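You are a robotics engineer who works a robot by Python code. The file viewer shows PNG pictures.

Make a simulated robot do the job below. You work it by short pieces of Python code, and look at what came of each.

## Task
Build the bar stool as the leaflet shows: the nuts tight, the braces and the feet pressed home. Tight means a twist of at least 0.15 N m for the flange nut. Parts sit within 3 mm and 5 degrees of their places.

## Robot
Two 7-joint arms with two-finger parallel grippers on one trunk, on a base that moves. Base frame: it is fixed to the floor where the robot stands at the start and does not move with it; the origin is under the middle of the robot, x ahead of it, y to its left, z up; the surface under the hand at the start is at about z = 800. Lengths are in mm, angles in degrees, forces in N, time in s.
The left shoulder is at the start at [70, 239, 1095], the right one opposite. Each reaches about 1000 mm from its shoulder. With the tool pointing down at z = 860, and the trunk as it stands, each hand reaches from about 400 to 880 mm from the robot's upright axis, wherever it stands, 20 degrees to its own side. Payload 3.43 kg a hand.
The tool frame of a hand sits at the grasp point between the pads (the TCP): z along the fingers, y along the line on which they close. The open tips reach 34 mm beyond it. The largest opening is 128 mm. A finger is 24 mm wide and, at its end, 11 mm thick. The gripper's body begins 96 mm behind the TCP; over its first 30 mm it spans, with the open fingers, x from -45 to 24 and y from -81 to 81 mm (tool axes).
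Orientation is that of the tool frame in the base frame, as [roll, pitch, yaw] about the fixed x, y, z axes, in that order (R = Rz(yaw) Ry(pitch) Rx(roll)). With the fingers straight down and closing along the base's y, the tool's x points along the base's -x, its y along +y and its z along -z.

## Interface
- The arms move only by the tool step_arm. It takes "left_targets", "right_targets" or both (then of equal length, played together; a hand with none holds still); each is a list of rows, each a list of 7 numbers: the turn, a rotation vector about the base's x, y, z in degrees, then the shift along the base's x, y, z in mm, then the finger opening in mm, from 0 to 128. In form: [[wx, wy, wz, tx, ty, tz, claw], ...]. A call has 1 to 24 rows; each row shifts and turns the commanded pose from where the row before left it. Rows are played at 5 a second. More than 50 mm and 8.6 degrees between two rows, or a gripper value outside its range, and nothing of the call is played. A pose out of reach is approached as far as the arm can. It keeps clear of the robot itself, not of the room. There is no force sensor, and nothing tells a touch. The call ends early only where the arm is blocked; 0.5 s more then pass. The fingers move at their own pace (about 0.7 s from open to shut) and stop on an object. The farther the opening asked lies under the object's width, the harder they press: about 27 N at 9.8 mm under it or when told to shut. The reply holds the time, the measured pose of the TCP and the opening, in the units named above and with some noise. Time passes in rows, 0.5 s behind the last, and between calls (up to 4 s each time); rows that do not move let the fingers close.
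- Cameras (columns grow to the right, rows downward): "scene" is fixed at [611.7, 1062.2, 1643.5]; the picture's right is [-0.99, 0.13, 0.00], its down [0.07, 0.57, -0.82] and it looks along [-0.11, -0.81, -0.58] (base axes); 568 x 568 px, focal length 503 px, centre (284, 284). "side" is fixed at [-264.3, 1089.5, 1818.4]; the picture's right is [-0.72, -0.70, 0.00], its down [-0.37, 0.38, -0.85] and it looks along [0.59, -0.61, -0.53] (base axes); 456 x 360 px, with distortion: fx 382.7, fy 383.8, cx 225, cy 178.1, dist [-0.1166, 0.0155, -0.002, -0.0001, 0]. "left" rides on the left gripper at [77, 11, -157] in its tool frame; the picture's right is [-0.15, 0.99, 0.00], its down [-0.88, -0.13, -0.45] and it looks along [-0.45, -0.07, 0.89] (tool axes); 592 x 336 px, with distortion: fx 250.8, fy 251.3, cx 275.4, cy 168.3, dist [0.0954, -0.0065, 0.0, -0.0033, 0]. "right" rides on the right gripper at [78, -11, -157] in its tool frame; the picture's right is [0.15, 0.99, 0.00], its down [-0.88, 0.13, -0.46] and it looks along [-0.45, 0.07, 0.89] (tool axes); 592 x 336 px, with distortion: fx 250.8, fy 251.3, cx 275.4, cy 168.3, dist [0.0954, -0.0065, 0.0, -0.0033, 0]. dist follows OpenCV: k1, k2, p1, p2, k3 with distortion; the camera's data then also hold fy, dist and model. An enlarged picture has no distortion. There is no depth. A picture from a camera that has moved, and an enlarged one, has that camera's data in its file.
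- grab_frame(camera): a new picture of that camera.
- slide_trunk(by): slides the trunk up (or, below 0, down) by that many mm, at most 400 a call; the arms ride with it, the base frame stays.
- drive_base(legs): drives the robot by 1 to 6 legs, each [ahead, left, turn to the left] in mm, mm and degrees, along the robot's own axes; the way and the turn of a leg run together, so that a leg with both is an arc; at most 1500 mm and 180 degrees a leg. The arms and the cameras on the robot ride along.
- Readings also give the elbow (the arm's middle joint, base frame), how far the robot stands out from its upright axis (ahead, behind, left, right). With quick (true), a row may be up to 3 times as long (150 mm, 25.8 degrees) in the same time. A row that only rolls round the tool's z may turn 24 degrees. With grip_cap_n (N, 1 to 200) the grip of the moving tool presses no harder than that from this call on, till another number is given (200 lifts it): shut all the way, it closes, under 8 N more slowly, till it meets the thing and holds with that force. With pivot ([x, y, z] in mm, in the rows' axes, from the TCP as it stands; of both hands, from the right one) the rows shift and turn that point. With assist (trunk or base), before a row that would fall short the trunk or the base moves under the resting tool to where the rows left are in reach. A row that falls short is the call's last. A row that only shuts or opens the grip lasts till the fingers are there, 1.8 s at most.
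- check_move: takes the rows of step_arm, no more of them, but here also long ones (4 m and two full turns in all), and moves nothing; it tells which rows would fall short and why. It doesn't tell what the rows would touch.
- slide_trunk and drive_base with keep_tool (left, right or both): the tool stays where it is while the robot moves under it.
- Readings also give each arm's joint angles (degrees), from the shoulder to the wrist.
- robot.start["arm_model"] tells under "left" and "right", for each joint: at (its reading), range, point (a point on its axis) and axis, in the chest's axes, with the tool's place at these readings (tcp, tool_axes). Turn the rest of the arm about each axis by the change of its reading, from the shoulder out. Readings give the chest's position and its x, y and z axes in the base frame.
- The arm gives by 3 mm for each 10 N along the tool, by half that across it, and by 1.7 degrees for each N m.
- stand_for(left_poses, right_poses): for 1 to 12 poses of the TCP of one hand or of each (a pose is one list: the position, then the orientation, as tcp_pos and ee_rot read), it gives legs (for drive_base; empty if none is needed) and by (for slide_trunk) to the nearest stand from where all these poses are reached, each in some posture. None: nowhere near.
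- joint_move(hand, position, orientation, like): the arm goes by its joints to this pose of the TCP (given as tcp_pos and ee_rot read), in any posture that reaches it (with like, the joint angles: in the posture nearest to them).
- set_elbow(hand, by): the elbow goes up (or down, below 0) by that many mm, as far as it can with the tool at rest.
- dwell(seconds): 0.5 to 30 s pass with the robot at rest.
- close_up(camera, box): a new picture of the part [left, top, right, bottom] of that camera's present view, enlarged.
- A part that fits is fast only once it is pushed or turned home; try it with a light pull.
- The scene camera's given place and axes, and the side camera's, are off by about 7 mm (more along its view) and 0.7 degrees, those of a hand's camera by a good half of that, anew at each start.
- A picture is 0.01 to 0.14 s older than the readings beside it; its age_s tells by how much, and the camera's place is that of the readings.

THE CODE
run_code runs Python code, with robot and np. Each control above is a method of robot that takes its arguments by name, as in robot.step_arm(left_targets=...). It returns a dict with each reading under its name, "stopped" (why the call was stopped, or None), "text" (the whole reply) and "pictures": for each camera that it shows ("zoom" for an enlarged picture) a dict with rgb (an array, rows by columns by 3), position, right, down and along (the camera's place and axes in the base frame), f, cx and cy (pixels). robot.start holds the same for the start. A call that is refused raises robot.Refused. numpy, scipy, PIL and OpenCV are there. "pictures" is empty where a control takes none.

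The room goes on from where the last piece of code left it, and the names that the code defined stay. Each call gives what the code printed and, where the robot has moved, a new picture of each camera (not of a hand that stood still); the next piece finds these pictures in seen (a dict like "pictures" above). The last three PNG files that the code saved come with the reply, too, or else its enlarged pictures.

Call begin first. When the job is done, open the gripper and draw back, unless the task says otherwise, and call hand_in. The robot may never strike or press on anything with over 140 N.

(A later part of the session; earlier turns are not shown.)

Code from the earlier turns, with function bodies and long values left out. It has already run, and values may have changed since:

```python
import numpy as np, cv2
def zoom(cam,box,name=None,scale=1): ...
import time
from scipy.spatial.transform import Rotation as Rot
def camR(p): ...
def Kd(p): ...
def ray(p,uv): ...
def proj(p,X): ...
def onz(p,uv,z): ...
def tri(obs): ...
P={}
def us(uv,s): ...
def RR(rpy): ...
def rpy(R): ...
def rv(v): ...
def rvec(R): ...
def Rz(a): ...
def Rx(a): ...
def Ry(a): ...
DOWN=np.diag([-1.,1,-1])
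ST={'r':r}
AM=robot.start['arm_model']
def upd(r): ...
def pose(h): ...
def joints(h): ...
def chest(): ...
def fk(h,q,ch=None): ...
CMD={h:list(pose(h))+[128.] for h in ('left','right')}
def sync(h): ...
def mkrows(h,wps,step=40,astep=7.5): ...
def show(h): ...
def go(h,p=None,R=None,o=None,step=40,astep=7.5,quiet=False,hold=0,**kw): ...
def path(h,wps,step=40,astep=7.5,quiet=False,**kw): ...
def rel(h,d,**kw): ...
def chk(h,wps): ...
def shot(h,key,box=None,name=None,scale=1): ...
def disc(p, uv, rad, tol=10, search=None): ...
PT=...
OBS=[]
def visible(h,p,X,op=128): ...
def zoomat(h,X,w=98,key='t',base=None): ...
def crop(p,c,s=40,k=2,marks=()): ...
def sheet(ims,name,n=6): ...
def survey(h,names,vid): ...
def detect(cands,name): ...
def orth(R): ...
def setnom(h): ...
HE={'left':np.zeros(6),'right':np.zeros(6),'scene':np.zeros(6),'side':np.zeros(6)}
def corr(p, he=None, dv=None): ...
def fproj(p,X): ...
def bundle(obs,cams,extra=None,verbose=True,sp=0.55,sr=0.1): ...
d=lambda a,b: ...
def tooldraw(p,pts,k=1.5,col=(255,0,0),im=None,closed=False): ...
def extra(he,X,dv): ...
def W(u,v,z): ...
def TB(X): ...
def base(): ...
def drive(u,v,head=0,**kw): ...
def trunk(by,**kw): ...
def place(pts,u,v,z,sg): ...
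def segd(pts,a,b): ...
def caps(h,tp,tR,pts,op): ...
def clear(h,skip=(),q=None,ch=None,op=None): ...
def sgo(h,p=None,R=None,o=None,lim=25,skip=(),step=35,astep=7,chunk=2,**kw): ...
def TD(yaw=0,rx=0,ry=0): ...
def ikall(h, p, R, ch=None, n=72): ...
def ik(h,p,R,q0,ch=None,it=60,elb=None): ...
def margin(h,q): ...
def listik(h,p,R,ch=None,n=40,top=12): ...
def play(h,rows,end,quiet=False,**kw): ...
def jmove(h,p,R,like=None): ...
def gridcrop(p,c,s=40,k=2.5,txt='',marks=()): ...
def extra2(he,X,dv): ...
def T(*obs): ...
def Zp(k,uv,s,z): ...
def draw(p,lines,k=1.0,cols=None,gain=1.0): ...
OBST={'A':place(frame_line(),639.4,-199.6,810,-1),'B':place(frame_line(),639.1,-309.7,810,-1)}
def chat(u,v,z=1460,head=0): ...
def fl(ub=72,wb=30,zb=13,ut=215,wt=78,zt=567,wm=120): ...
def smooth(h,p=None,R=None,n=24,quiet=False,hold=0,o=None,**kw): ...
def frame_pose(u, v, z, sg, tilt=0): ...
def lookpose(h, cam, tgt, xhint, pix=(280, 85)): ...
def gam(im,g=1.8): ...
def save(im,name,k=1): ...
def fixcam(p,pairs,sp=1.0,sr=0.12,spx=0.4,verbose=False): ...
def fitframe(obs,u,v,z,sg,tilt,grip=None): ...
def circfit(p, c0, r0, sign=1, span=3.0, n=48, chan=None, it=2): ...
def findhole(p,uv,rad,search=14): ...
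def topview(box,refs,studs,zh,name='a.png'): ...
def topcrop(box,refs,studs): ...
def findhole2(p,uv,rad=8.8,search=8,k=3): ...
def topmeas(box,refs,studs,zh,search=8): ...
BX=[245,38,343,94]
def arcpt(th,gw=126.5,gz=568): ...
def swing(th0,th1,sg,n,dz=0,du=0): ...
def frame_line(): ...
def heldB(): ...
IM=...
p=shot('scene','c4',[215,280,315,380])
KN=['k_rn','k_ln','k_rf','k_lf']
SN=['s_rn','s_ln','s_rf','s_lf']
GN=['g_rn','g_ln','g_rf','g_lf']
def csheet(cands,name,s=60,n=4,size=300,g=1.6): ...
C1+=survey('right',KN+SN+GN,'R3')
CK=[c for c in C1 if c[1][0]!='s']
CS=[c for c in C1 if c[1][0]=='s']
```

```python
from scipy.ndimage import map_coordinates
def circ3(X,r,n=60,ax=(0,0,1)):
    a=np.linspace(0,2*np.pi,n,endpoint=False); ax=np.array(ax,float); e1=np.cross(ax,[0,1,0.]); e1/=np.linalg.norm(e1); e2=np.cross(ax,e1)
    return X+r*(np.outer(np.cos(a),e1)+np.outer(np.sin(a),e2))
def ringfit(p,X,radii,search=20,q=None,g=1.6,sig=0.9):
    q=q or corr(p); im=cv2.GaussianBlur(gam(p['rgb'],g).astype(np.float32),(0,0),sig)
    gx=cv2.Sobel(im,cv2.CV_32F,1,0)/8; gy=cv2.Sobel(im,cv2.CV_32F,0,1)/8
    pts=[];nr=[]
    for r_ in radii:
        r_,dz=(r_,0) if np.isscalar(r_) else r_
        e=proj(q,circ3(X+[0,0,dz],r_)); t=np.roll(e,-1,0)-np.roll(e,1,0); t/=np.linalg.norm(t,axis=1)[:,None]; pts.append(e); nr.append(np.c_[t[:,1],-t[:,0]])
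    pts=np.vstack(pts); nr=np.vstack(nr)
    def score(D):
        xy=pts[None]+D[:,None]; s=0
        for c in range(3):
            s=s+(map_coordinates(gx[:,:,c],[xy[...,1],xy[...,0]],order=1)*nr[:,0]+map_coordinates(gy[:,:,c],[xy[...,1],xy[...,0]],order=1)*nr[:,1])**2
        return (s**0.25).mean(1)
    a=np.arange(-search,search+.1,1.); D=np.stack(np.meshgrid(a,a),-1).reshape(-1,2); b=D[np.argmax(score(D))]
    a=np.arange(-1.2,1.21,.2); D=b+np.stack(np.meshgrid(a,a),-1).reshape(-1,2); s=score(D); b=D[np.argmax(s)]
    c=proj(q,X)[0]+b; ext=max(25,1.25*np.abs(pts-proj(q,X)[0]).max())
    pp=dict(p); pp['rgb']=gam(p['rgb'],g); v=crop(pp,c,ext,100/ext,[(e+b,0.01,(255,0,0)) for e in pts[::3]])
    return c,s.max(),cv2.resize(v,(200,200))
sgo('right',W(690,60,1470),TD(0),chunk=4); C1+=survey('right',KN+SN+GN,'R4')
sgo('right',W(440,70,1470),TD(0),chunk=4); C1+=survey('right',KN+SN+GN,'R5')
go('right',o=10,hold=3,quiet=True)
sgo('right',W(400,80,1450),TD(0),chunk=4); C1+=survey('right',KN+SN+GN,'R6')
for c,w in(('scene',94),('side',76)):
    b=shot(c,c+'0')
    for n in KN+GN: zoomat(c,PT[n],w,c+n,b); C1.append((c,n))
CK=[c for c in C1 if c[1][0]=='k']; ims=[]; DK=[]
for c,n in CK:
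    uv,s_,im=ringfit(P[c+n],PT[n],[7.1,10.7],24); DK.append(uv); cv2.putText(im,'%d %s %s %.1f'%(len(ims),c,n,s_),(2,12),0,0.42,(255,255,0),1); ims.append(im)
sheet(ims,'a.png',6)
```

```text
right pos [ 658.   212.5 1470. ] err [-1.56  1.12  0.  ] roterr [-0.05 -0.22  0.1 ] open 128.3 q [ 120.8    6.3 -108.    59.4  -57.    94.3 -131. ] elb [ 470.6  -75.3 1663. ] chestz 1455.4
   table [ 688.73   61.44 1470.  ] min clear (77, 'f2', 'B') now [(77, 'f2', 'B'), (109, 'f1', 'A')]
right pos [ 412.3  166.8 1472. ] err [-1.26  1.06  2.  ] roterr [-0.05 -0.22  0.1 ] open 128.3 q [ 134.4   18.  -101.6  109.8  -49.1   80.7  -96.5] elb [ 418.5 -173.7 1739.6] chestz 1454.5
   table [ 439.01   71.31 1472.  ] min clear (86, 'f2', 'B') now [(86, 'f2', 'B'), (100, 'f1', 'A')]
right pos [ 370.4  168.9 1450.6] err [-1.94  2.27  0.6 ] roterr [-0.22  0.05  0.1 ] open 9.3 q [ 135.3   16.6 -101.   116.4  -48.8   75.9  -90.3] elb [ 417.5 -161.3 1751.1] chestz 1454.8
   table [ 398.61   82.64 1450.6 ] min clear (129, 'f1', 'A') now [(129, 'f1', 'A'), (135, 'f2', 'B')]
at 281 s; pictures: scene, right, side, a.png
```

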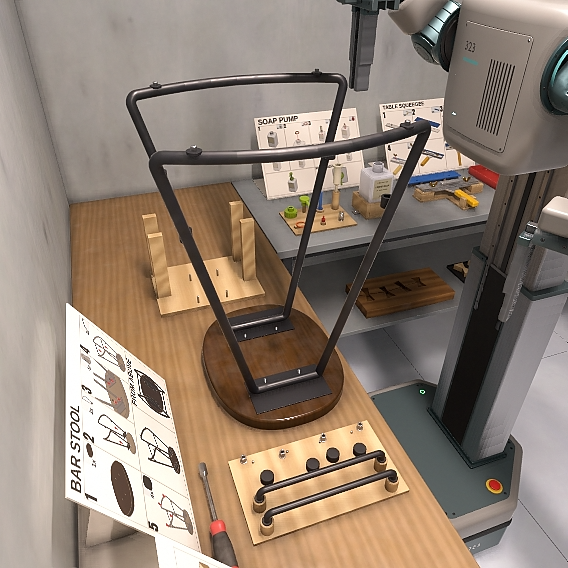

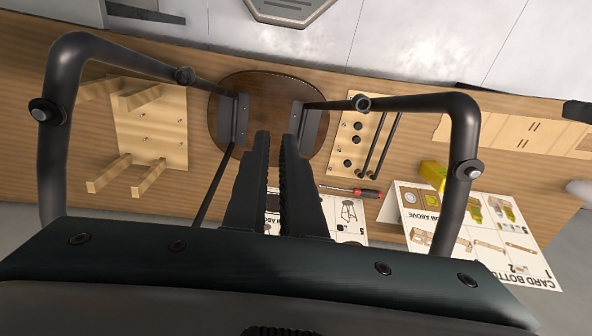

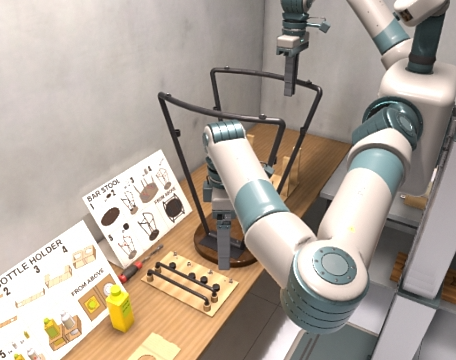

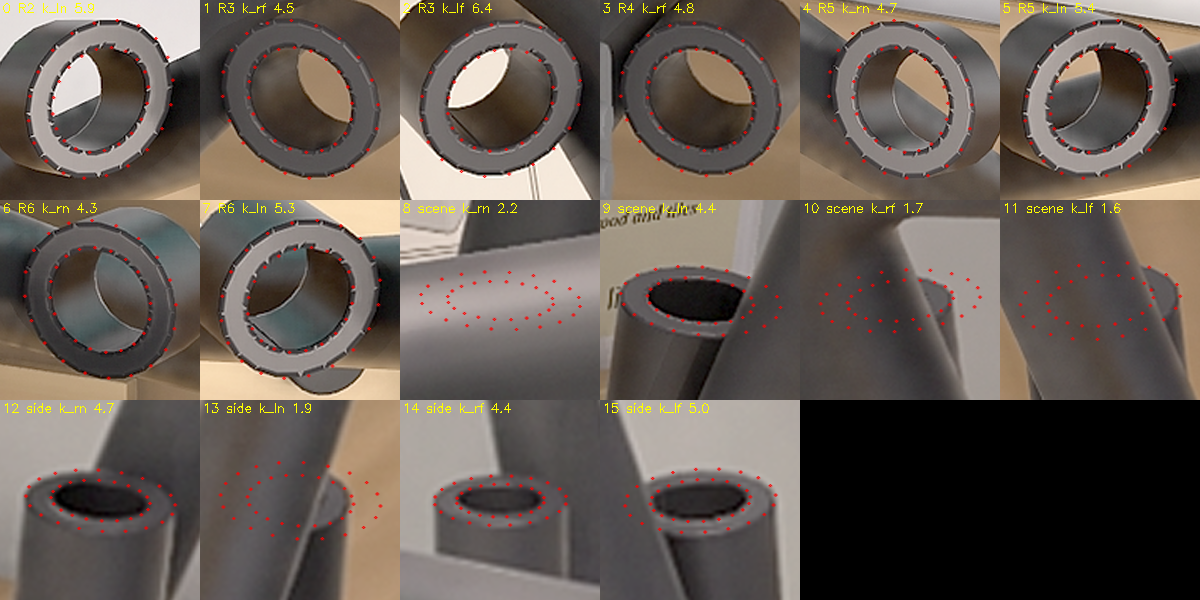

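```python
for i,(c,n) in enumerate(CK):
    if i in(8,10,11,13): continue
    uv,s_,im=ringfit(P[c+n],PT[n],[6.7,10.4],24); OBS.append((c,n,P[c+n],uv,0.9))
ims=[];DS=[]
CS=[c for c in C1 if c[1][0]=='s']
for c,n in CS:
    p=P[c+n]; uv,r_=disc(p,proj(corr(p),PT[n])[0],4.0,tol=14,search=10); DS.append(uv); im=crop(p,uv,20,4,[(uv,4.3,(255,0,0))]); cv2.putText(im,'%d %s %s %.1f'%(len(ims),c,n,r_),(2,12),0,0.42,(255,255,0),1); ims.append(im)
sheet(ims,'a.png',8)
CG=[c for c in C1 if c[1][0]=='g']; ims=[]; DG=[]
for c,n in CG:
    uv,s_,im=ringfit(P[c+n],PT[n],[3.7,(5,-1.3),(12,-8)],24); DG.append(uv); cv2.putText(im,'%d %s %s %.1f'%(len(ims),c,n,s_),(2,12),0,0.42,(255,255,0),1); ims.append(im)
sheet(ims,'b.png',6)
```

```text
at 281 s; pictures: a.png, b.png
```

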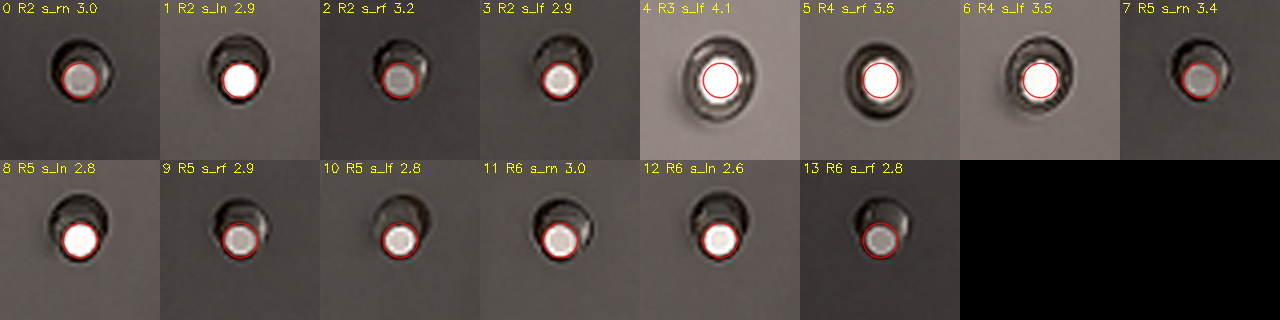

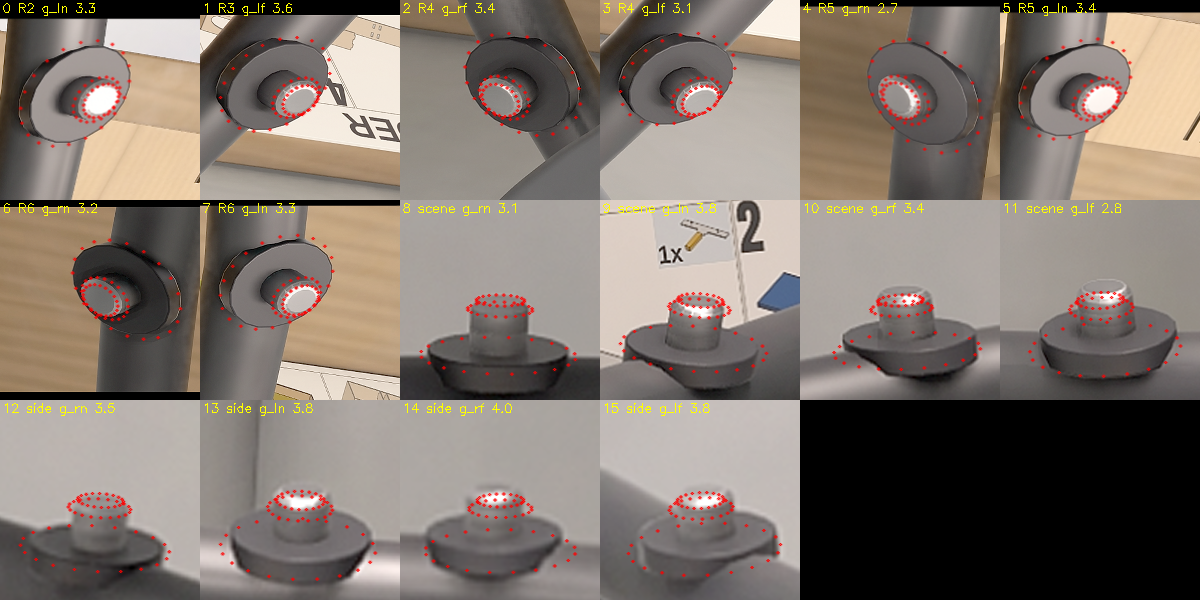

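```python
for (c,n),uv in zip(CS,DS): OBS.append((c,n,P[c+n],uv,0.6))
ims=[]; PEG=[3.4,(4.5,-1.1),(11,-7)]
for c,n in CG:
    uv,s_,im=ringfit(P[c+n],PT[n],PEG,24); OBS.append((c,n,P[c+n],uv,1.5)); cv2.putText(im,'%d %s %s %.1f'%(len(ims),c,n,s_),(2,12),0,0.42,(255,255,0),1); ims.append(im)
sheet(ims,'a.png',6)
def extra3(he,X,dv):
    r=extra2(he,X,dv); r+=[(X[n][2]-X['k_rn'][2])/0.3 for n in KN[1:]]+[(X[n][2]-X['g_rn'][2])/0.3 for n in GN[1:]]; return r
s=bundle(OBS,['left','right','scene','side'],extra3,verbose=False); print(2*s.cost,len(s.fun)-len(s.x),HE)
for n in SN+KN+GN: print(n,TB(PT[n]))
print(d('k_ln','k_rn'),d('k_lf','k_rf'))
shot('scene','c6',[240,460,334,554],'b.png',1.5); shot('scene','c7',[330,420,424,514],'c.png',1.5)
```

```text
116.37460080851582 190 {'left': array([ 1.26,  1.1 , -0.99,  0.11, -0.08, -0.01]), 'right': array([-0.05,  1.04,  0.53,  0.06, -0.32,  0.27]), 'scene': array([2.91, 0.48, 7.65, 0.31, 0.36, 0.4 ]), 'side': array([ 3.03, -0.32, -5.53,  0.12, -0.01,  0.25])}
s_rn [524.9    1.49 840.66]
s_ln [525.01 157.38 840.72]
s_rf [604.93   1.42 840.74]
s_lf [605.05 157.33 840.79]
k_rn [ 385.5   -41.22 1262.94]
k_ln [ 384.6   198.76 1262.61]
k_rf [ 744.28  -42.28 1263.  ]
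k_lf [ 743.83  199.89 1263.01]
g_rn [ 402.74  -94.98 1413.77]
g_ln [ 401.98  252.34 1413.65]
g_rf [ 726.82  -96.22 1413.71]
g_lf [ 726.14  254.24 1413.88]
(np.float64(239.97903920705616), np.float64(103.01531983988768)) (np.float64(242.16678565607586), np.float64(102.90762819878258))
at 281 s; pictures: a.png, b.png, c.png
```

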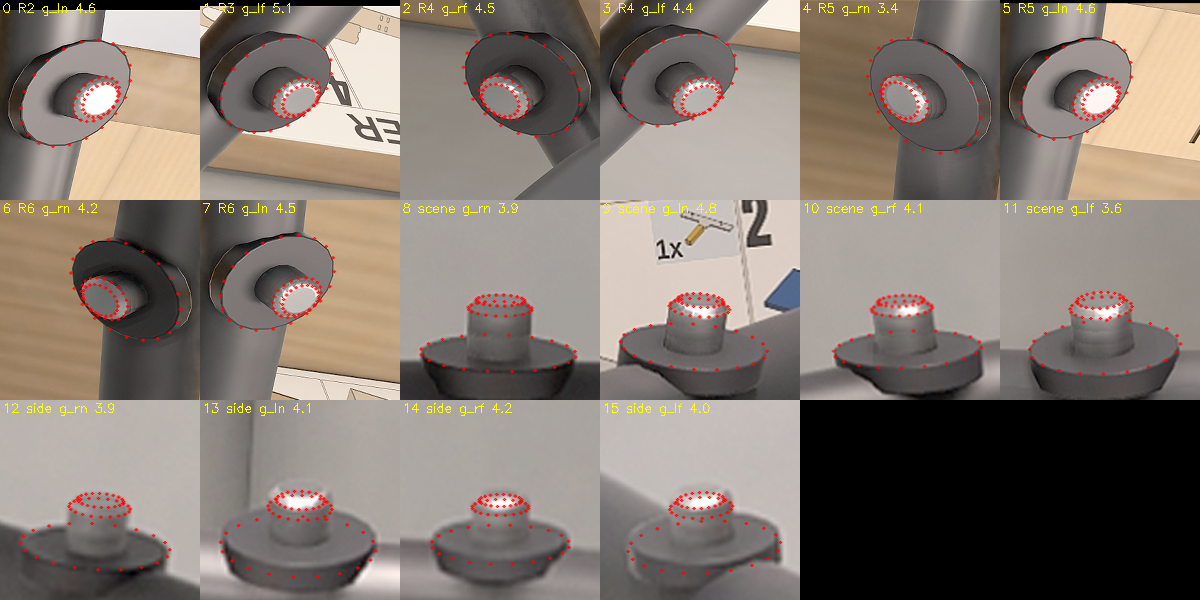

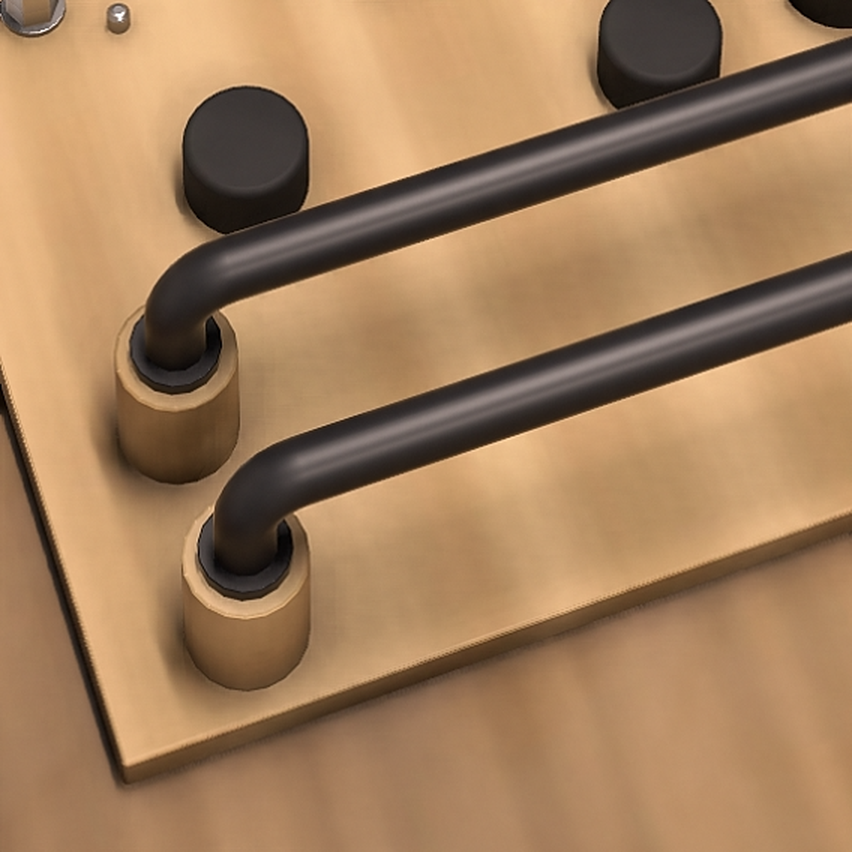

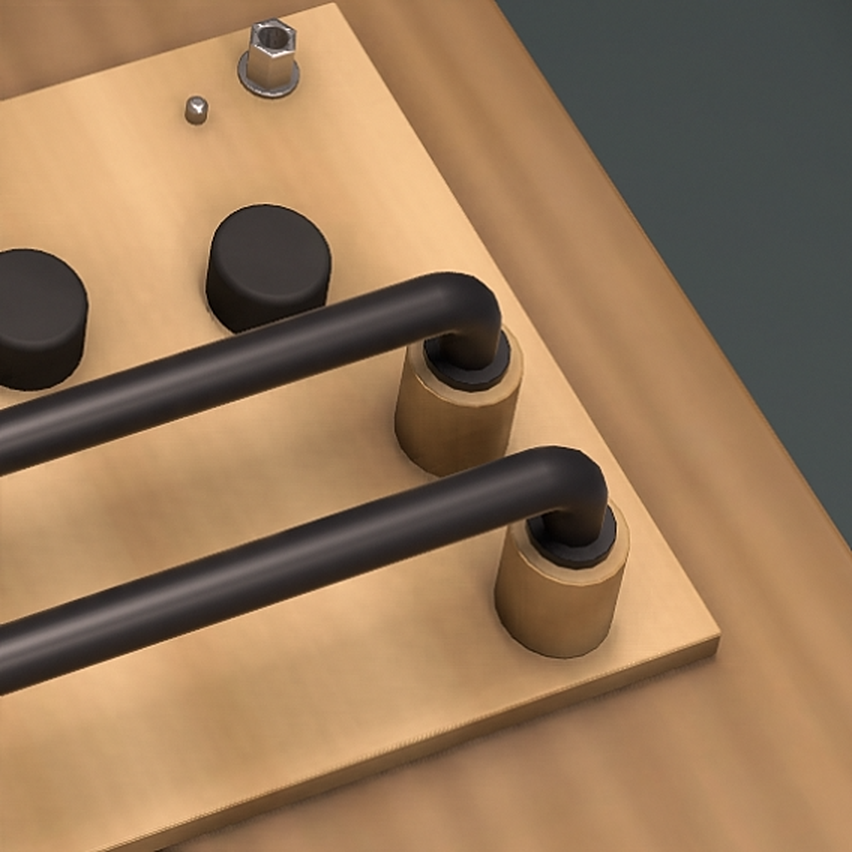

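```python
I3=(np.zeros(3),np.eye(3)); ZM={}
for h in('left','right'):
    tp,tR,pts,ax=fk(h,np.zeros(7),I3); ZM[h]=(tp,tR,pts,ax); print(h,tp,'\n',np.round(pts,1),'\n',np.round(ax,3),'\n',np.round(tR,3))
import scipy; print(scipy.__version__)
```

```text
left [   69.6    239.3  -1000.23] 
 [[  66.9  161.4    0.8]
 [  66.9  237.6    0.9]
 [  67.2  237.9 -127.7]
 [ 100.6  238.4 -427.5]
 [  68.2  238.6 -535.3]
 [  68.9  239.  -764.2]
 [  69.1  239.  -819.2]] 
 [[ 0. -1. -0.]
 [ 1. -0.  0.]
 [-0. -0.  1.]
 [ 0. -1. -0.]
 [-0. -0.  1.]
 [ 0. -1. -0.]
 [-0. -0.  1.]] 
 [[-1. -0.  0.]
 [-0.  1.  0.]
 [-0.  0. -1.]]
right [   69.64  -239.54 -1000.74] 
 [[  66.9 -165.1    0.3]
 [  66.8 -241.3    0.2]
 [  67.3 -241.  -128.3]
 [ 100.7 -240.5 -428. ]
 [  68.4 -240.3 -535.9]
 [  69.  -239.9 -764.7]
 [  69.1 -239.8 -819.7]] 
 [[ 0. -1. -0.]
 [-1. -0. -0.]
 [ 0.  0. -1.]
 [-0. -1. -0.]
 [ 0.  0. -1.]
 [-0. -1. -0.]
 [ 0.  0. -1.]] 
 [[-1.  0.  0.]
 [ 0.  1.  0.]
 [-0.  0. -1.]]
1.16.1
at 281 s; pictures: none, as the robot has not moved
```

```python
import warnings; warnings.filterwarnings('ignore')
wrap=lambda a:(a+180)%360-180
def swivel(h,p,R,ch,n=90,fam=0,wfam=0):
    sg=1 if h=='left' else -1; c,C=ch
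    S0=np.array([67.,sg*239.5,0]); Wc=C.T@(p-R[:,2]*236-c); Rt=C.T@R
    a=np.array([33.,0,-428]); b=np.array([-32.,0,-337]); D=Wc-S0; L=np.linalg.norm(D)
    q4s=np.linspace(2,144,300); cs,sn=np.cos(np.radians(q4s)),np.sin(np.radians(q4s))
    Ls=np.hypot(a[0]+b[0]*cs-b[2]*sn,a[2]+b[0]*sn+b[2]*cs); k=np.argmax(Ls)
    if L>Ls.max()-3 or L<Ls[-1]: return None
    q4=np.interp(-L,-Ls[k:],q4s[k:]); R4=rv([0,-q4,0]); w0=a+R4@b
    R0=Rot.align_vectors([D],[w0])[0]; Rs=Rot.from_rotvec(np.outer(np.linspace(0,2*np.pi,n,endpoint=False),D/L))*R0
    e=Rs.as_euler('YXZ',degrees=True)
    if fam: e=np.c_[e[:,0]+180,180-e[:,1],e[:,2]+180]
    w=((Rs*Rot.from_matrix(R4)).inv()*Rot.from_matrix(Rt@DOWN.T)).as_euler('ZYZ',degrees=True)
    if not wfam: w=np.c_[w[:,0]+180,-w[:,1],w[:,2]+180]
    Q=wrap(np.c_[-e[:,0],sg*e[:,1],sg*e[:,2],np.full(n,q4),sg*w[:,0],-w[:,1],sg*w[:,2]])
    lo,hi=np.array(AM[h]['range']).T; M=np.minimum(Q-lo,hi-Q)
    E=(S0+Rs.apply(a))@C.T+c
    return Q,M,E,C@S0+c,C@Wc+c
def vseg(pts,A,B):
    A=np.atleast_2d(A); B=np.atleast_2d(B); D=B-A; rel_=pts[None]-A[:,None]
    t=np.clip((rel_*D[:,None]).sum(2)/(D*D).sum(1)[:,None],0,1); return np.linalg.norm(rel_-t[...,None]*D[:,None],axis=2).min(1)
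def armclear(h,p,R,ch,mm=6,use7=False,**kw):
    s=swivel(h,p,R,ch,**kw)
    if s is None: return None
    Q,M,E,S0,Wc=s; ok=M[:,:7 if use7 else 6].min(1)>mm
    if not ok.any(): return None
    Q,E=Q[ok],E[ok]; o=np.vstack(list(OBST.values())); n=len(E); Wn=np.tile(Wc,(n,1))
    cl=np.minimum.reduce([vseg(o,np.tile(S0,(n,1)),E)-65,vseg(o,E,(E+Wn)/2)-58,vseg(o,(E+Wn)/2,Wn)-48])-11
    return cl,Q,E
s=swivel('right',*pose('right'),chest(),360); k=np.argmin(np.abs(s[0]-joints('right')).sum(1)); print(s[0][k],joints('right'),s[2][k],ST['r']['right_elbow'])
def best(h,targets,us_,vs_,hs_,zs_,top=8):
    res=[]
    for bu in us_:
        for bv in vs_:
            for hd in hs_:
                for z in zs_:
                    ch=chat(bu,bv,z,hd); cl=[]
                    for p_ in targets:
                        a=armclear(h,p_,TD(0),ch,n=48); cl.append(-999 if a is None else a[0].max())
                        if cl[-1]<0: break
                    res.append((min(cl),bu,bv,hd,z,np.round(cl)))
    res.sort(key=lambda r:-r[0])
    for r_ in res[:top]: print(h,round(r_[0]),r_[1:])
    return res
tg=lambda z:[np.r_[PT[n][:2],z] for n in SN]
t=time.time()
for z in (872,1015):
    print(z); best('left',tg(z),[-100,0],[-200,-100,0,100,300,450],[0,-25,25],[1100,1280,1455],5); best('right',tg(z),[-100,0],[100,250,400,550],[0,-25,25],[1100,1280,1455],5)
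print(time.time()-t)
```

```text
[ 134.96   16.61 -100.76  115.92  -49.01   76.43  -90.5 ] [ 135.3   16.6 -101.   116.4  -48.8   75.9  -90.3] [ 418.47 -159.93 1746.44] [417.5, -161.3, 1751.1]
872
left 49 (0, 300, -25, 1280, array([51., 50., 51., 49.]))
left 48 (0, 300, -25, 1100, array([51., 48., 51., 50.]))
left 41 (-100, -200, 0, 1455, array([41., 41., 50., 51.]))
left 38 (-100, -100, -25, 1455, array([38., 38., 45., 47.]))
left 30 (0, 100, -25, 1100, array([30., 44., 33., 49.]))
right 49 (0, 550, 25, 1280, array([51., 51., 51., 49.]))
right 47 (0, 550, 25, 1100, array([51., 47., 51., 51.]))
right 39 (-100, 400, 0, 1455, array([39., 42., 51., 51.]))
right 34 (0, 550, 25, 1455, array([34., 50., 46., 51.]))
right 31 (-100, 550, 25, 1100, array([31., 37., 34., 51.]))
1015
left 76 (0, 300, -25, 1280, array([85., 83., 85., 76.]))
left 74 (0, 300, -25, 1100, array([74., 81., 87., 79.]))
left 55 (0, 300, -25, 1455, array([55., 78., 61., 86.]))
left 28 (0, 100, 0, 1280, array([40., 65., 28., 87.]))
left 27 (0, 100, 0, 1100, array([32., 57., 27., 87.]))
right 53 (0, 550, 25, 1100, array([53., 78., 55., 81.]))
right 47 (0, 550, 25, 1280, array([47., 80., 50., 78.]))
right 39 (0, 550, 25, 1455, array([53., 73., 39., 87.]))
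right 36 (-100, 400, 25, 1100, array([57., 38., 36., 70.]))
right 31 (-100, 550, 25, 1280, array([55., 64., 31., 87.]))
3.09950590133667
at 281 s; pictures: none, as the robot has not moved
```

```python
res=best('left',tg(872)+tg(1030),[-40,0,40,70],[250,320,390,460],[-20,-30,-40,-50],[1100,1200,1300],12)
def detail(h,ch,targets,thr=35):
    for p_ in targets:
        a=armclear(h,p_,TD(0),ch,n=120)
        if a is None: print(TB(p_),None); continue
        cl,Q,E=a; k=np.argmax(cl); g=cl>thr
        print(np.round(TB(p_)),'best',round(cl[k]),np.round(Q[k]),'elb',np.round(TB(E[k])),'z ok',np.round([E[g,2].min(),E[g,2].max()]) if g.any() else None,'z all',np.round([E[:,2].min(),E[:,2].max()]))
_,bu,bv,hd,z,_=res[0]
detail('left',chat(bu,bv,z,hd),tg(872)+tg(1030)+[W(450,330,850),W(700,330,850),W(760,470,840)])
```

```text
left 50 (70, 320, -20, 1100, array([51., 50., 51., 50., 87., 87., 78., 72.]))
left 50 (-40, 320, -30, 1300, array([51., 50., 51., 50., 70., 82., 78., 83.]))
left 50 (0, 250, -20, 1200, array([51., 50., 51., 50., 80., 84., 80., 80.]))
left 50 (-40, 250, -30, 1300, array([51., 50., 51., 50., 71., 82., 70., 83.]))
left 50 (70, 390, -20, 1100, array([51., 50., 51., 51., 71., 87., 87., 75.]))
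left 50 (40, 320, -20, 1200, array([51., 50., 51., 50., 87., 87., 80., 74.]))
left 50 (0, 390, -30, 1300, array([51., 50., 51., 50., 77., 86., 87., 77.]))
left 50 (0, 250, -20, 1300, array([51., 50., 51., 50., 79., 82., 78., 82.]))
left 49 (40, 250, -20, 1100, array([51., 49., 51., 50., 85., 87., 78., 78.]))
left 49 (70, 390, -20, 1200, array([51., 50., 51., 49., 85., 87., 87., 71.]))
left 49 (40, 390, -30, 1100, array([51., 50., 51., 49., 85., 87., 87., 73.]))
left 49 (0, 390, -30, 1200, array([51., 50., 51., 49., 76., 87., 87., 77.]))
[525.   1. 872.] best 51 [ 88.  -2. -86.  87. -93.  94. -71.] elb [ 603.  330. 1085.] z ok [1013. 1282.] z all [1013. 1310.]
[525. 157. 872.] best 50 [ 113.   13. -116.  114.  -76.   63.  -67.] elb [ 613.  449. 1255.] z ok [1016. 1354.] z all [1016. 1370.]
[605.   1. 872.] best 51 [ 105.   -3. -112.   75.  -69.   73.  -87.] elb [ 590.  328. 1196.] z ok [1156. 1286.] z all [1011. 1286.]
[605. 157. 872.] best 50 [ 126.    4. -139.  103.  -52.   45.  -94.] elb [ 562.  408. 1332.] z ok [1171. 1332.] z all [1016. 1332.]
[ 525.    1. 1030.] best 87 [103.  -3. -81.  81. -78. 100. -74.] elb [ 588.  328. 1202.] z ok [1158. 1298.] z all [1158. 1401.]
[ 525.  157. 1030.] best 87 [ 96.  15. -70. 109. -77. 108. -63.] elb [ 640.  456. 1156.] z ok [1156. 1333.] z all [1156. 1459.]
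[ 605.    1. 1030.] best 78 [111.  -2. -96.  69. -68.  91. -89.] elb [ 578.  338. 1247.] z ok [1163. 1298.] z all [1163. 1366.]
[ 605.  157. 1030.] best 73 [111.  20. -93.  98. -70.  91. -82.] elb [ 622.  495. 1247.] z ok [1156. 1332.] z all [1156. 1421.]
[450. 330. 850.] None
[700. 330. 850.] best 63 [  69.   39.  -61.  106. -102.  108. -100.] elb [616. 643. 988.] z ok [ 988. 1275.] z all [ 988. 1275.]
[760. 470. 840.] best 208 [  61.   52.  -50.  100. -105.  108. -120.] elb [572. 735. 979.] z ok [ 979. 1291.] z all [ 979. 1291.]
at 281 s; pictures: none, as the robot has not moved
```

```python
sgo('right',W(370,60,1500),TD(0),chunk=4)
sgo('right',W(300,-290,1500),TD(-20),chunk=3)
sgo('left',W(330,520,1330),TD(20),chunk=4)
drive(-30,290,-25)
print(clear('left'),clear('right'))
trunk(-205)
for h in('left','right'): print(h,TB(pose(h)[0]),TB(ST['r'][h+'_elbow']),clear(h),joints(h))
```

```text
right pos [ 344.6  143.3 1500.7] err [-2.91  2.82  0.7 ] roterr [-0.1  -0.02  0.1 ] open 9.3 q [140.   19.9 -97.2 116.7 -42.9  80.5 -90.8] elb [ 390.  -192.9 1770.5] chestz 1454.3
   table [ 367.78   63.39 1500.7 ] min clear (128, 'f2', 'B') now [(128, 'f2', 'B'), (147, 'f1', 'B')]
right pos [ 348.3   43.  1500.2] err [-1.74 -0.17  0.2 ] roterr [ 0.1   0.01 -0.05] open 9.3 q [143.   33.9 -98.9 126.1 -41.9  83.5 -89.1] elb [ 372.7 -295.2 1751.6] chestz 1454.0
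Traceback (most recent call last):
  File "code57", line 3, in <module>
    sgo('right',W(300,-290,1500),TD(-20),chunk=3)
    ~~~^^^^^^^^^^^^^^^^^^^^^^^^^^^^^^^^^^^^^^^^^^
  File "code15", line 34, in sgo
    show(h); raise RuntimeError('close %s'%(c,))
             ^^^^^^^^^^^^^^^^^^^^^^^^^^^^^^^^^^^
RuntimeError: close (60, 'f2', 'B')
at 284 s; pictures: scene, right, side
```

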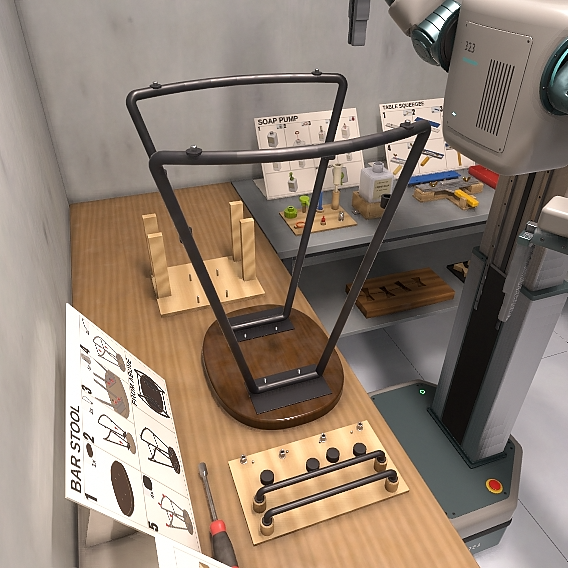

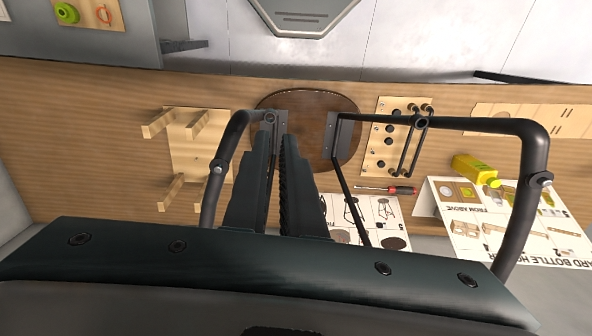

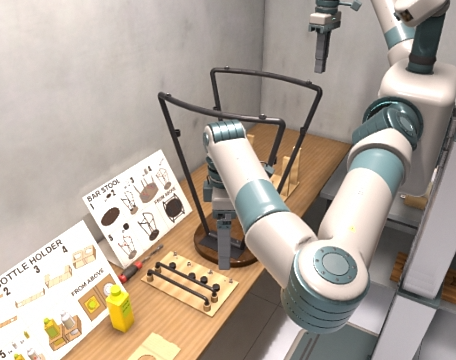

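```python
sgo('right',W(330,-290,1500),TD(-20),chunk=3,lim=0)
sgo('left',W(330,520,1330),TD(20),chunk=4)
drive(-30,290,-25)
print(clear('left'),clear('right'))
for h in('left','right'): print(h,TB(pose(h)[0]),TB(ST['r'][h+'_elbow']),clear(h,q=joints(h),ch=(chest()[0]-[0,0,205],chest()[1])),joints(h))
```

```text
right pos [ 384.1 -209.1 1499.2] err [-1.95  0.58 -0.8 ] roterr [-0.26  0.33  0.2 ] open 9.3 q [ 150.7   70.3 -105.9  128.   -47.4  109.9  -97.9] elb [ 278.8 -504.  1601.4] chestz 1454.9
   table [ 328.23 -289.   1499.2 ] min clear (65, 'f1', 'B') now [(184, 'f1', 'B'), (205, 'f2', 'B')]
left pos [ 207.   580.9 1328.4] err [ 0.41  0.71 -1.6 ] roterr [0.17 0.11 0.1 ] open 127.6 q [ 132.9   90.8 -109.3  138.6  -72.3  105.9 -109.2] elb [ -69.8  754.8 1461.5] chestz 1454.9
   table [ 330.55  520.6  1328.4 ] min clear (176, 'body', 'A') now [(176, 'body', 'A'), (179, 'f2', 'A')]
stopped None base [-36.06 290.41   0.  ] -25.200000000000003
[(179, 'body', 'A'), (184, 'f2', 'A')] [(242, 'f1', 'B'), (259, 'body', 'B')]
left [ 449.65  551.9  1328.9 ] [ 336.41  855.12 1464.6 ] [(216, 'body', 'A'), (221, 'fore2', 'A')] [ 132.9   90.8 -109.3  138.6  -72.4  105.9 -109.2]
right [ 107.46 -182.85 1499.8 ] [-153.87 -353.19 1602.7 ] [(167, 'body', 'B'), (215, 'wrist', 'B')] [ 150.9   70.5 -105.7  128.2  -47.5  109.9  -97.8]
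at 294 s; pictures: scene, right, left, side
```

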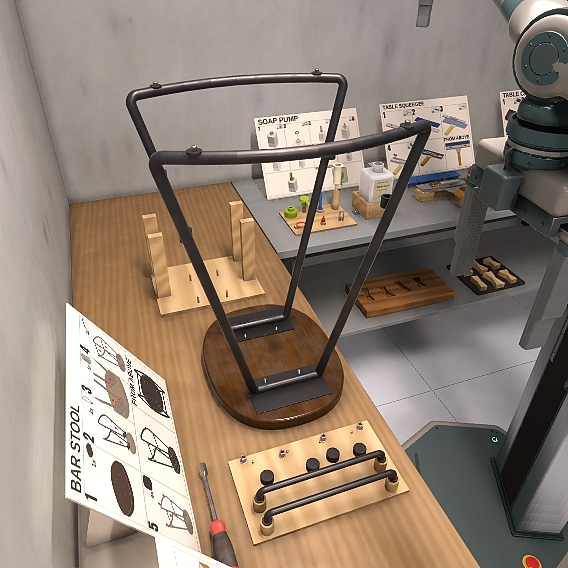

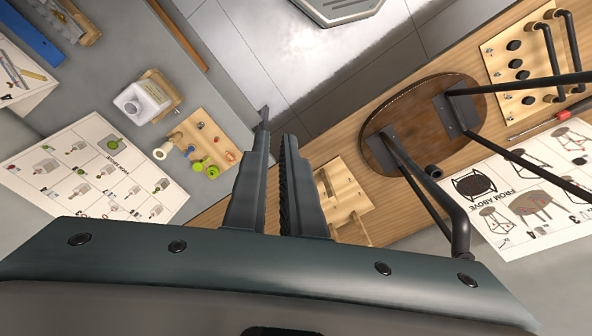

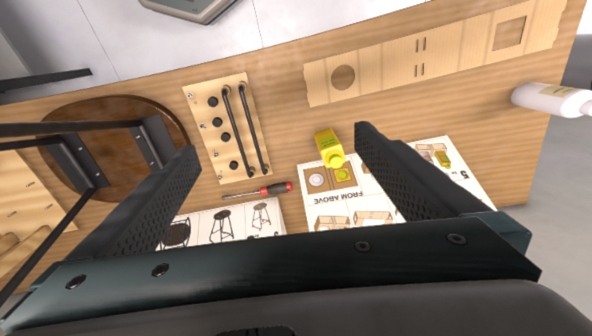

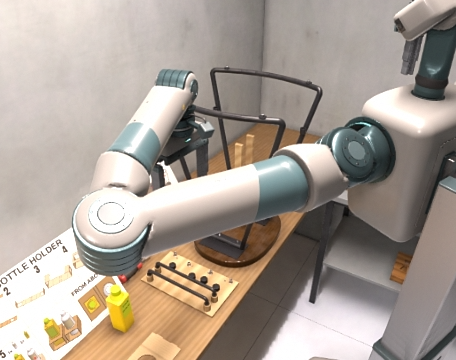

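```python
L_=dict(seen['left'],cam='left'); Sd=dict(seen['side'],cam='side'); Sc=dict(seen['scene'],cam='scene')
X,e=tri([(corr(L_),(337,161)),(corr(Sd),(116,286))]); print('bottle top',TB(X),e); b=TB(X)
OBST['bottle']=np.array([W(b[0]+du,b[1]+dv,z) for z in np.arange(810,b[2]+1,20) for du in(-20,20) for dv in(-20,20)])
print('leaflet bottom',[TB(onz(corr(L_),uv,800)) for uv in[(277,197),(297,164),(446,136)]])
OBST['leaf']=np.array([W(800+160*t,v,800+270*t) for t in np.linspace(0,1,10) for v in np.arange(40,480,30)]+[W(720+200*t,v,800+330*t) for t in np.linspace(0,1,10) for v in np.arange(540,1100,30)])
trunk(-205)
sgo('left',W(540,430,980),TD(0),chunk=3)
shot('left','T1',None,'a.png',2)
```

```text
bottle top [638.65 651.63 986.95] [1.03 1.03]
leaflet bottom [array([821.99, 475.46, 800.  ]), array([718.71, 561.53, 800.  ]), array([727.26, 983.07, 800.  ])]
stopped None [-94.7, 275.7, 1251.8] [-731.0, 209.0]
left pos [431.6 538.9 978.9] err [ 0.29 -0.05 -1.1 ] roterr [-0.02  0.1   0.  ] open 127.6 q [ 109.8   67.4 -121.2  126.3  -91.5   75.2  -98. ] elb [ 283.5  832.8 1301.3] chestz 1254.3
   table [540.27 429.89 978.9 ] min clear (122, 'f1', 'bottle') now [(129, 'f1', 'bottle'), (154, 'body', 'A')]
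at 300 s; pictures: scene, right, left, side, a.png
```

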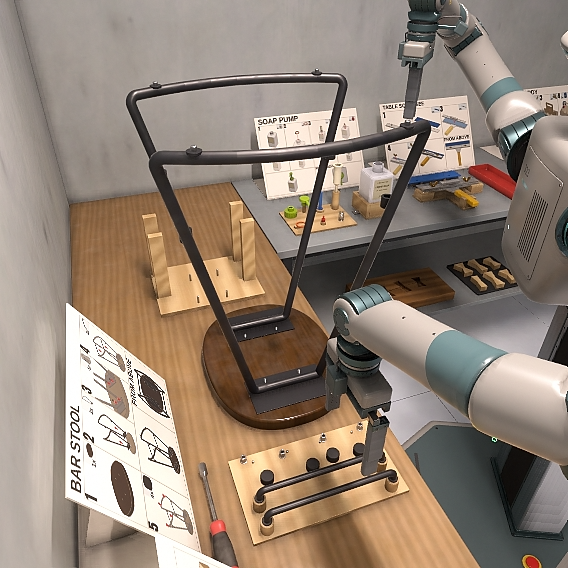

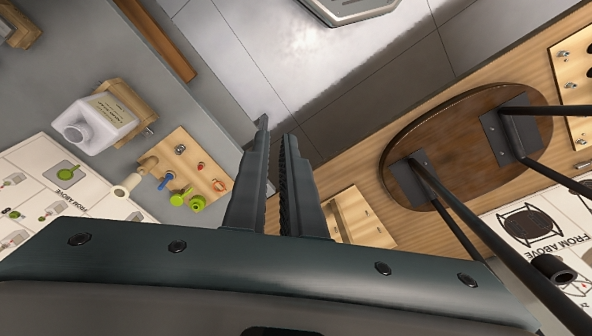

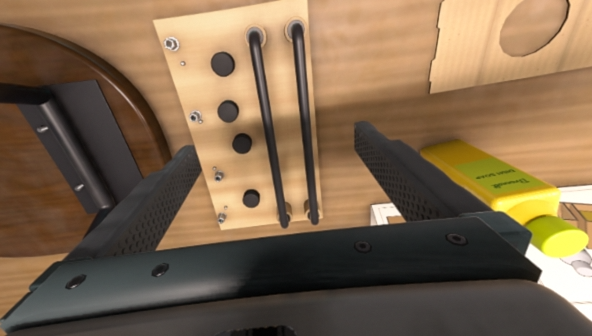

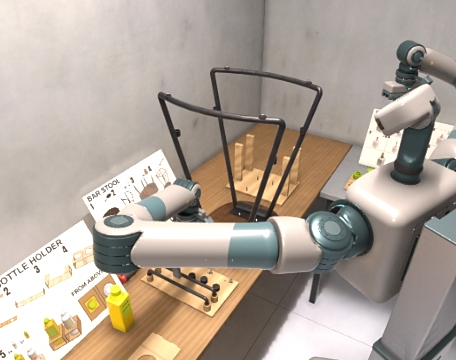

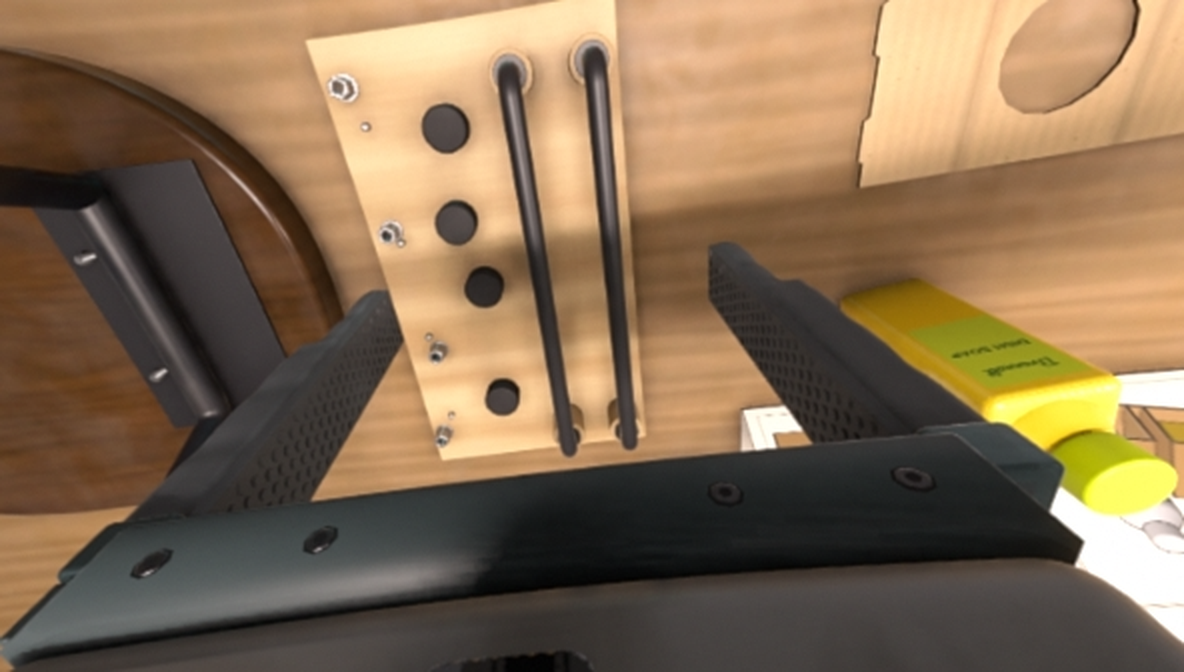

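```python
Sc=corr(dict(robot.start['pictures']['scene'],cam='scene')); q=corr(P['T1'])
init={'n1':((340,88),(359.8,423.5)),'n2':((389,234),(323.3,436)),'n3':((436,354),(282.4,452)),'n4':((443,440),(243.3,457.5)),
      'f1':((445,129),(360,446)),'f2':((455,224),(332.6,451.5)),'f3':((484,289),(312.5,462)),'f4':((502,400),(267,475))}
for n,(a,b) in init.items():
    X,e=tri([(q,us(a,2)),(Sc,b)]); PT[n]=X; print(n,TB(X),e)
for n,a,k,b in [('h1n',(511,75),'c7',(467,358)),('h2n',(592,61),'c7',(571,535)),('h1f',(568,425),'c6',(176,353)),('h2f',(623,420),'c6',(245,555))]:
    X,e=tri([(q,us(a,2)),(corr(P[k]),us(b,1.5))]); PT[n]=X; print(n,TB(X),e)
NN=['n1','n2','n3','n4']; FN=['f1','f2','f3','f4']; HN=['h1n','h2n','h1f','h2f']
C2=survey('left',NN+FN+HN+['s_ln','s_lf'],'T1')
sgo('left',W(680,400,940),TD(0),chunk=3); C2+=survey('left',NN+FN+HN+['s_ln','s_lf'],'T2')
sgo('left',W(570,400,930),TD(60),chunk=3); C2+=survey('left',NN+FN+HN+['s_ln','s_lf'],'T3')
print(C2)
CN=[c for c in C2 if c[1][0]=='n']; csheet(CN,'a.png',70,4)
CH=[c for c in C2 if c[1][0]=='h']; csheet(CH,'b.png',120,4)
```

```text
n1 [456.33 326.17 824.42] [0.84 0.84]
n2 [537.49 326.05 819.91] [0.39 0.39]
n3 [627.01 333.11 819.03] [0.16 0.16]
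n4 [702.11 320.36 820.43] [0.05 0.05]
f1 [482.66 378.05 829.08] [0.8 0.8]
f2 [536.31 369.24 824.61] [1.15 1.15]
f3 [581.6  377.66 824.07] [1.33 1.33]
f4 [671.38 372.97 822.18] [0.44 0.44]
h1n [461.27 420.96 834.39] [0.46 0.46]
h2n [461.24 463.86 833.5 ] [0.43 0.43]
h1f [699.18 418.2  827.11] [2.06 2.06]
h2f [699.61 460.75 827.62] [1.27 1.27]
left pos [574.5 541.1 939.3] err [ 0.02  0.39 -0.7 ] roterr [-0.07  0.29 -0.1 ] open 127.6 q [ 100.7   55.9 -118.3   97.5  -86.2   70.  -115.6] elb [ 350.3  768.7 1287.3] chestz 1255.2
   table [680.1  400.37 939.3 ] min clear (89, 'body', 'A') now [(89, 'body', 'A'), (93, 'f1', 'leaf')]
left pos [468.2 515.2 927.8] err [ 0.98 -1.14 -2.2 ] roterr [ 0.26 -0.18  0.1 ] open 127.6 q [ 103.4   61.1 -121.   119.2  -94.1   70.1  -37.8] elb [ 326.   800.1 1282.4] chestz 1244.4
   table [570.71 398.67 927.8 ] min clear (97, 'body', 'A') now [(115, 'cam', 'A'), (135, 'body', 'A')]
[('T1', 'n1'), ('T1', 'n2'), ('T1', 'n3'), ('T1', 'n4'), ('T1', 'f1'), ('T1', 'f2'), ('T1', 'f3'), ('T1', 'f4'), ('T1', 'h1n'), ('T1', 'h2n'), ('T1', 'h1f'), ('T1', 'h2f'), ('T1', 's_ln'), ('T1', 's_lf'), ('T2', 'n3'), ('T2', 'n4'), ('T2', 'f3'), ('T2', 'f4'), ('T2', 'h1f'), ('T2', 'h2f'), ('T3', 'n2'), ('T3', 'n3'), ('T3', 'n4'), ('T3', 'f1'), ('T3', 'f2'), ('T3', 'f3'), ('T3', 'h1n'), ('T3', 'h2n'), ('T3', 'h1f'), ('T3', 'h2f')]
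at 305 s; pictures: scene, left, side, a.png, b.png
```

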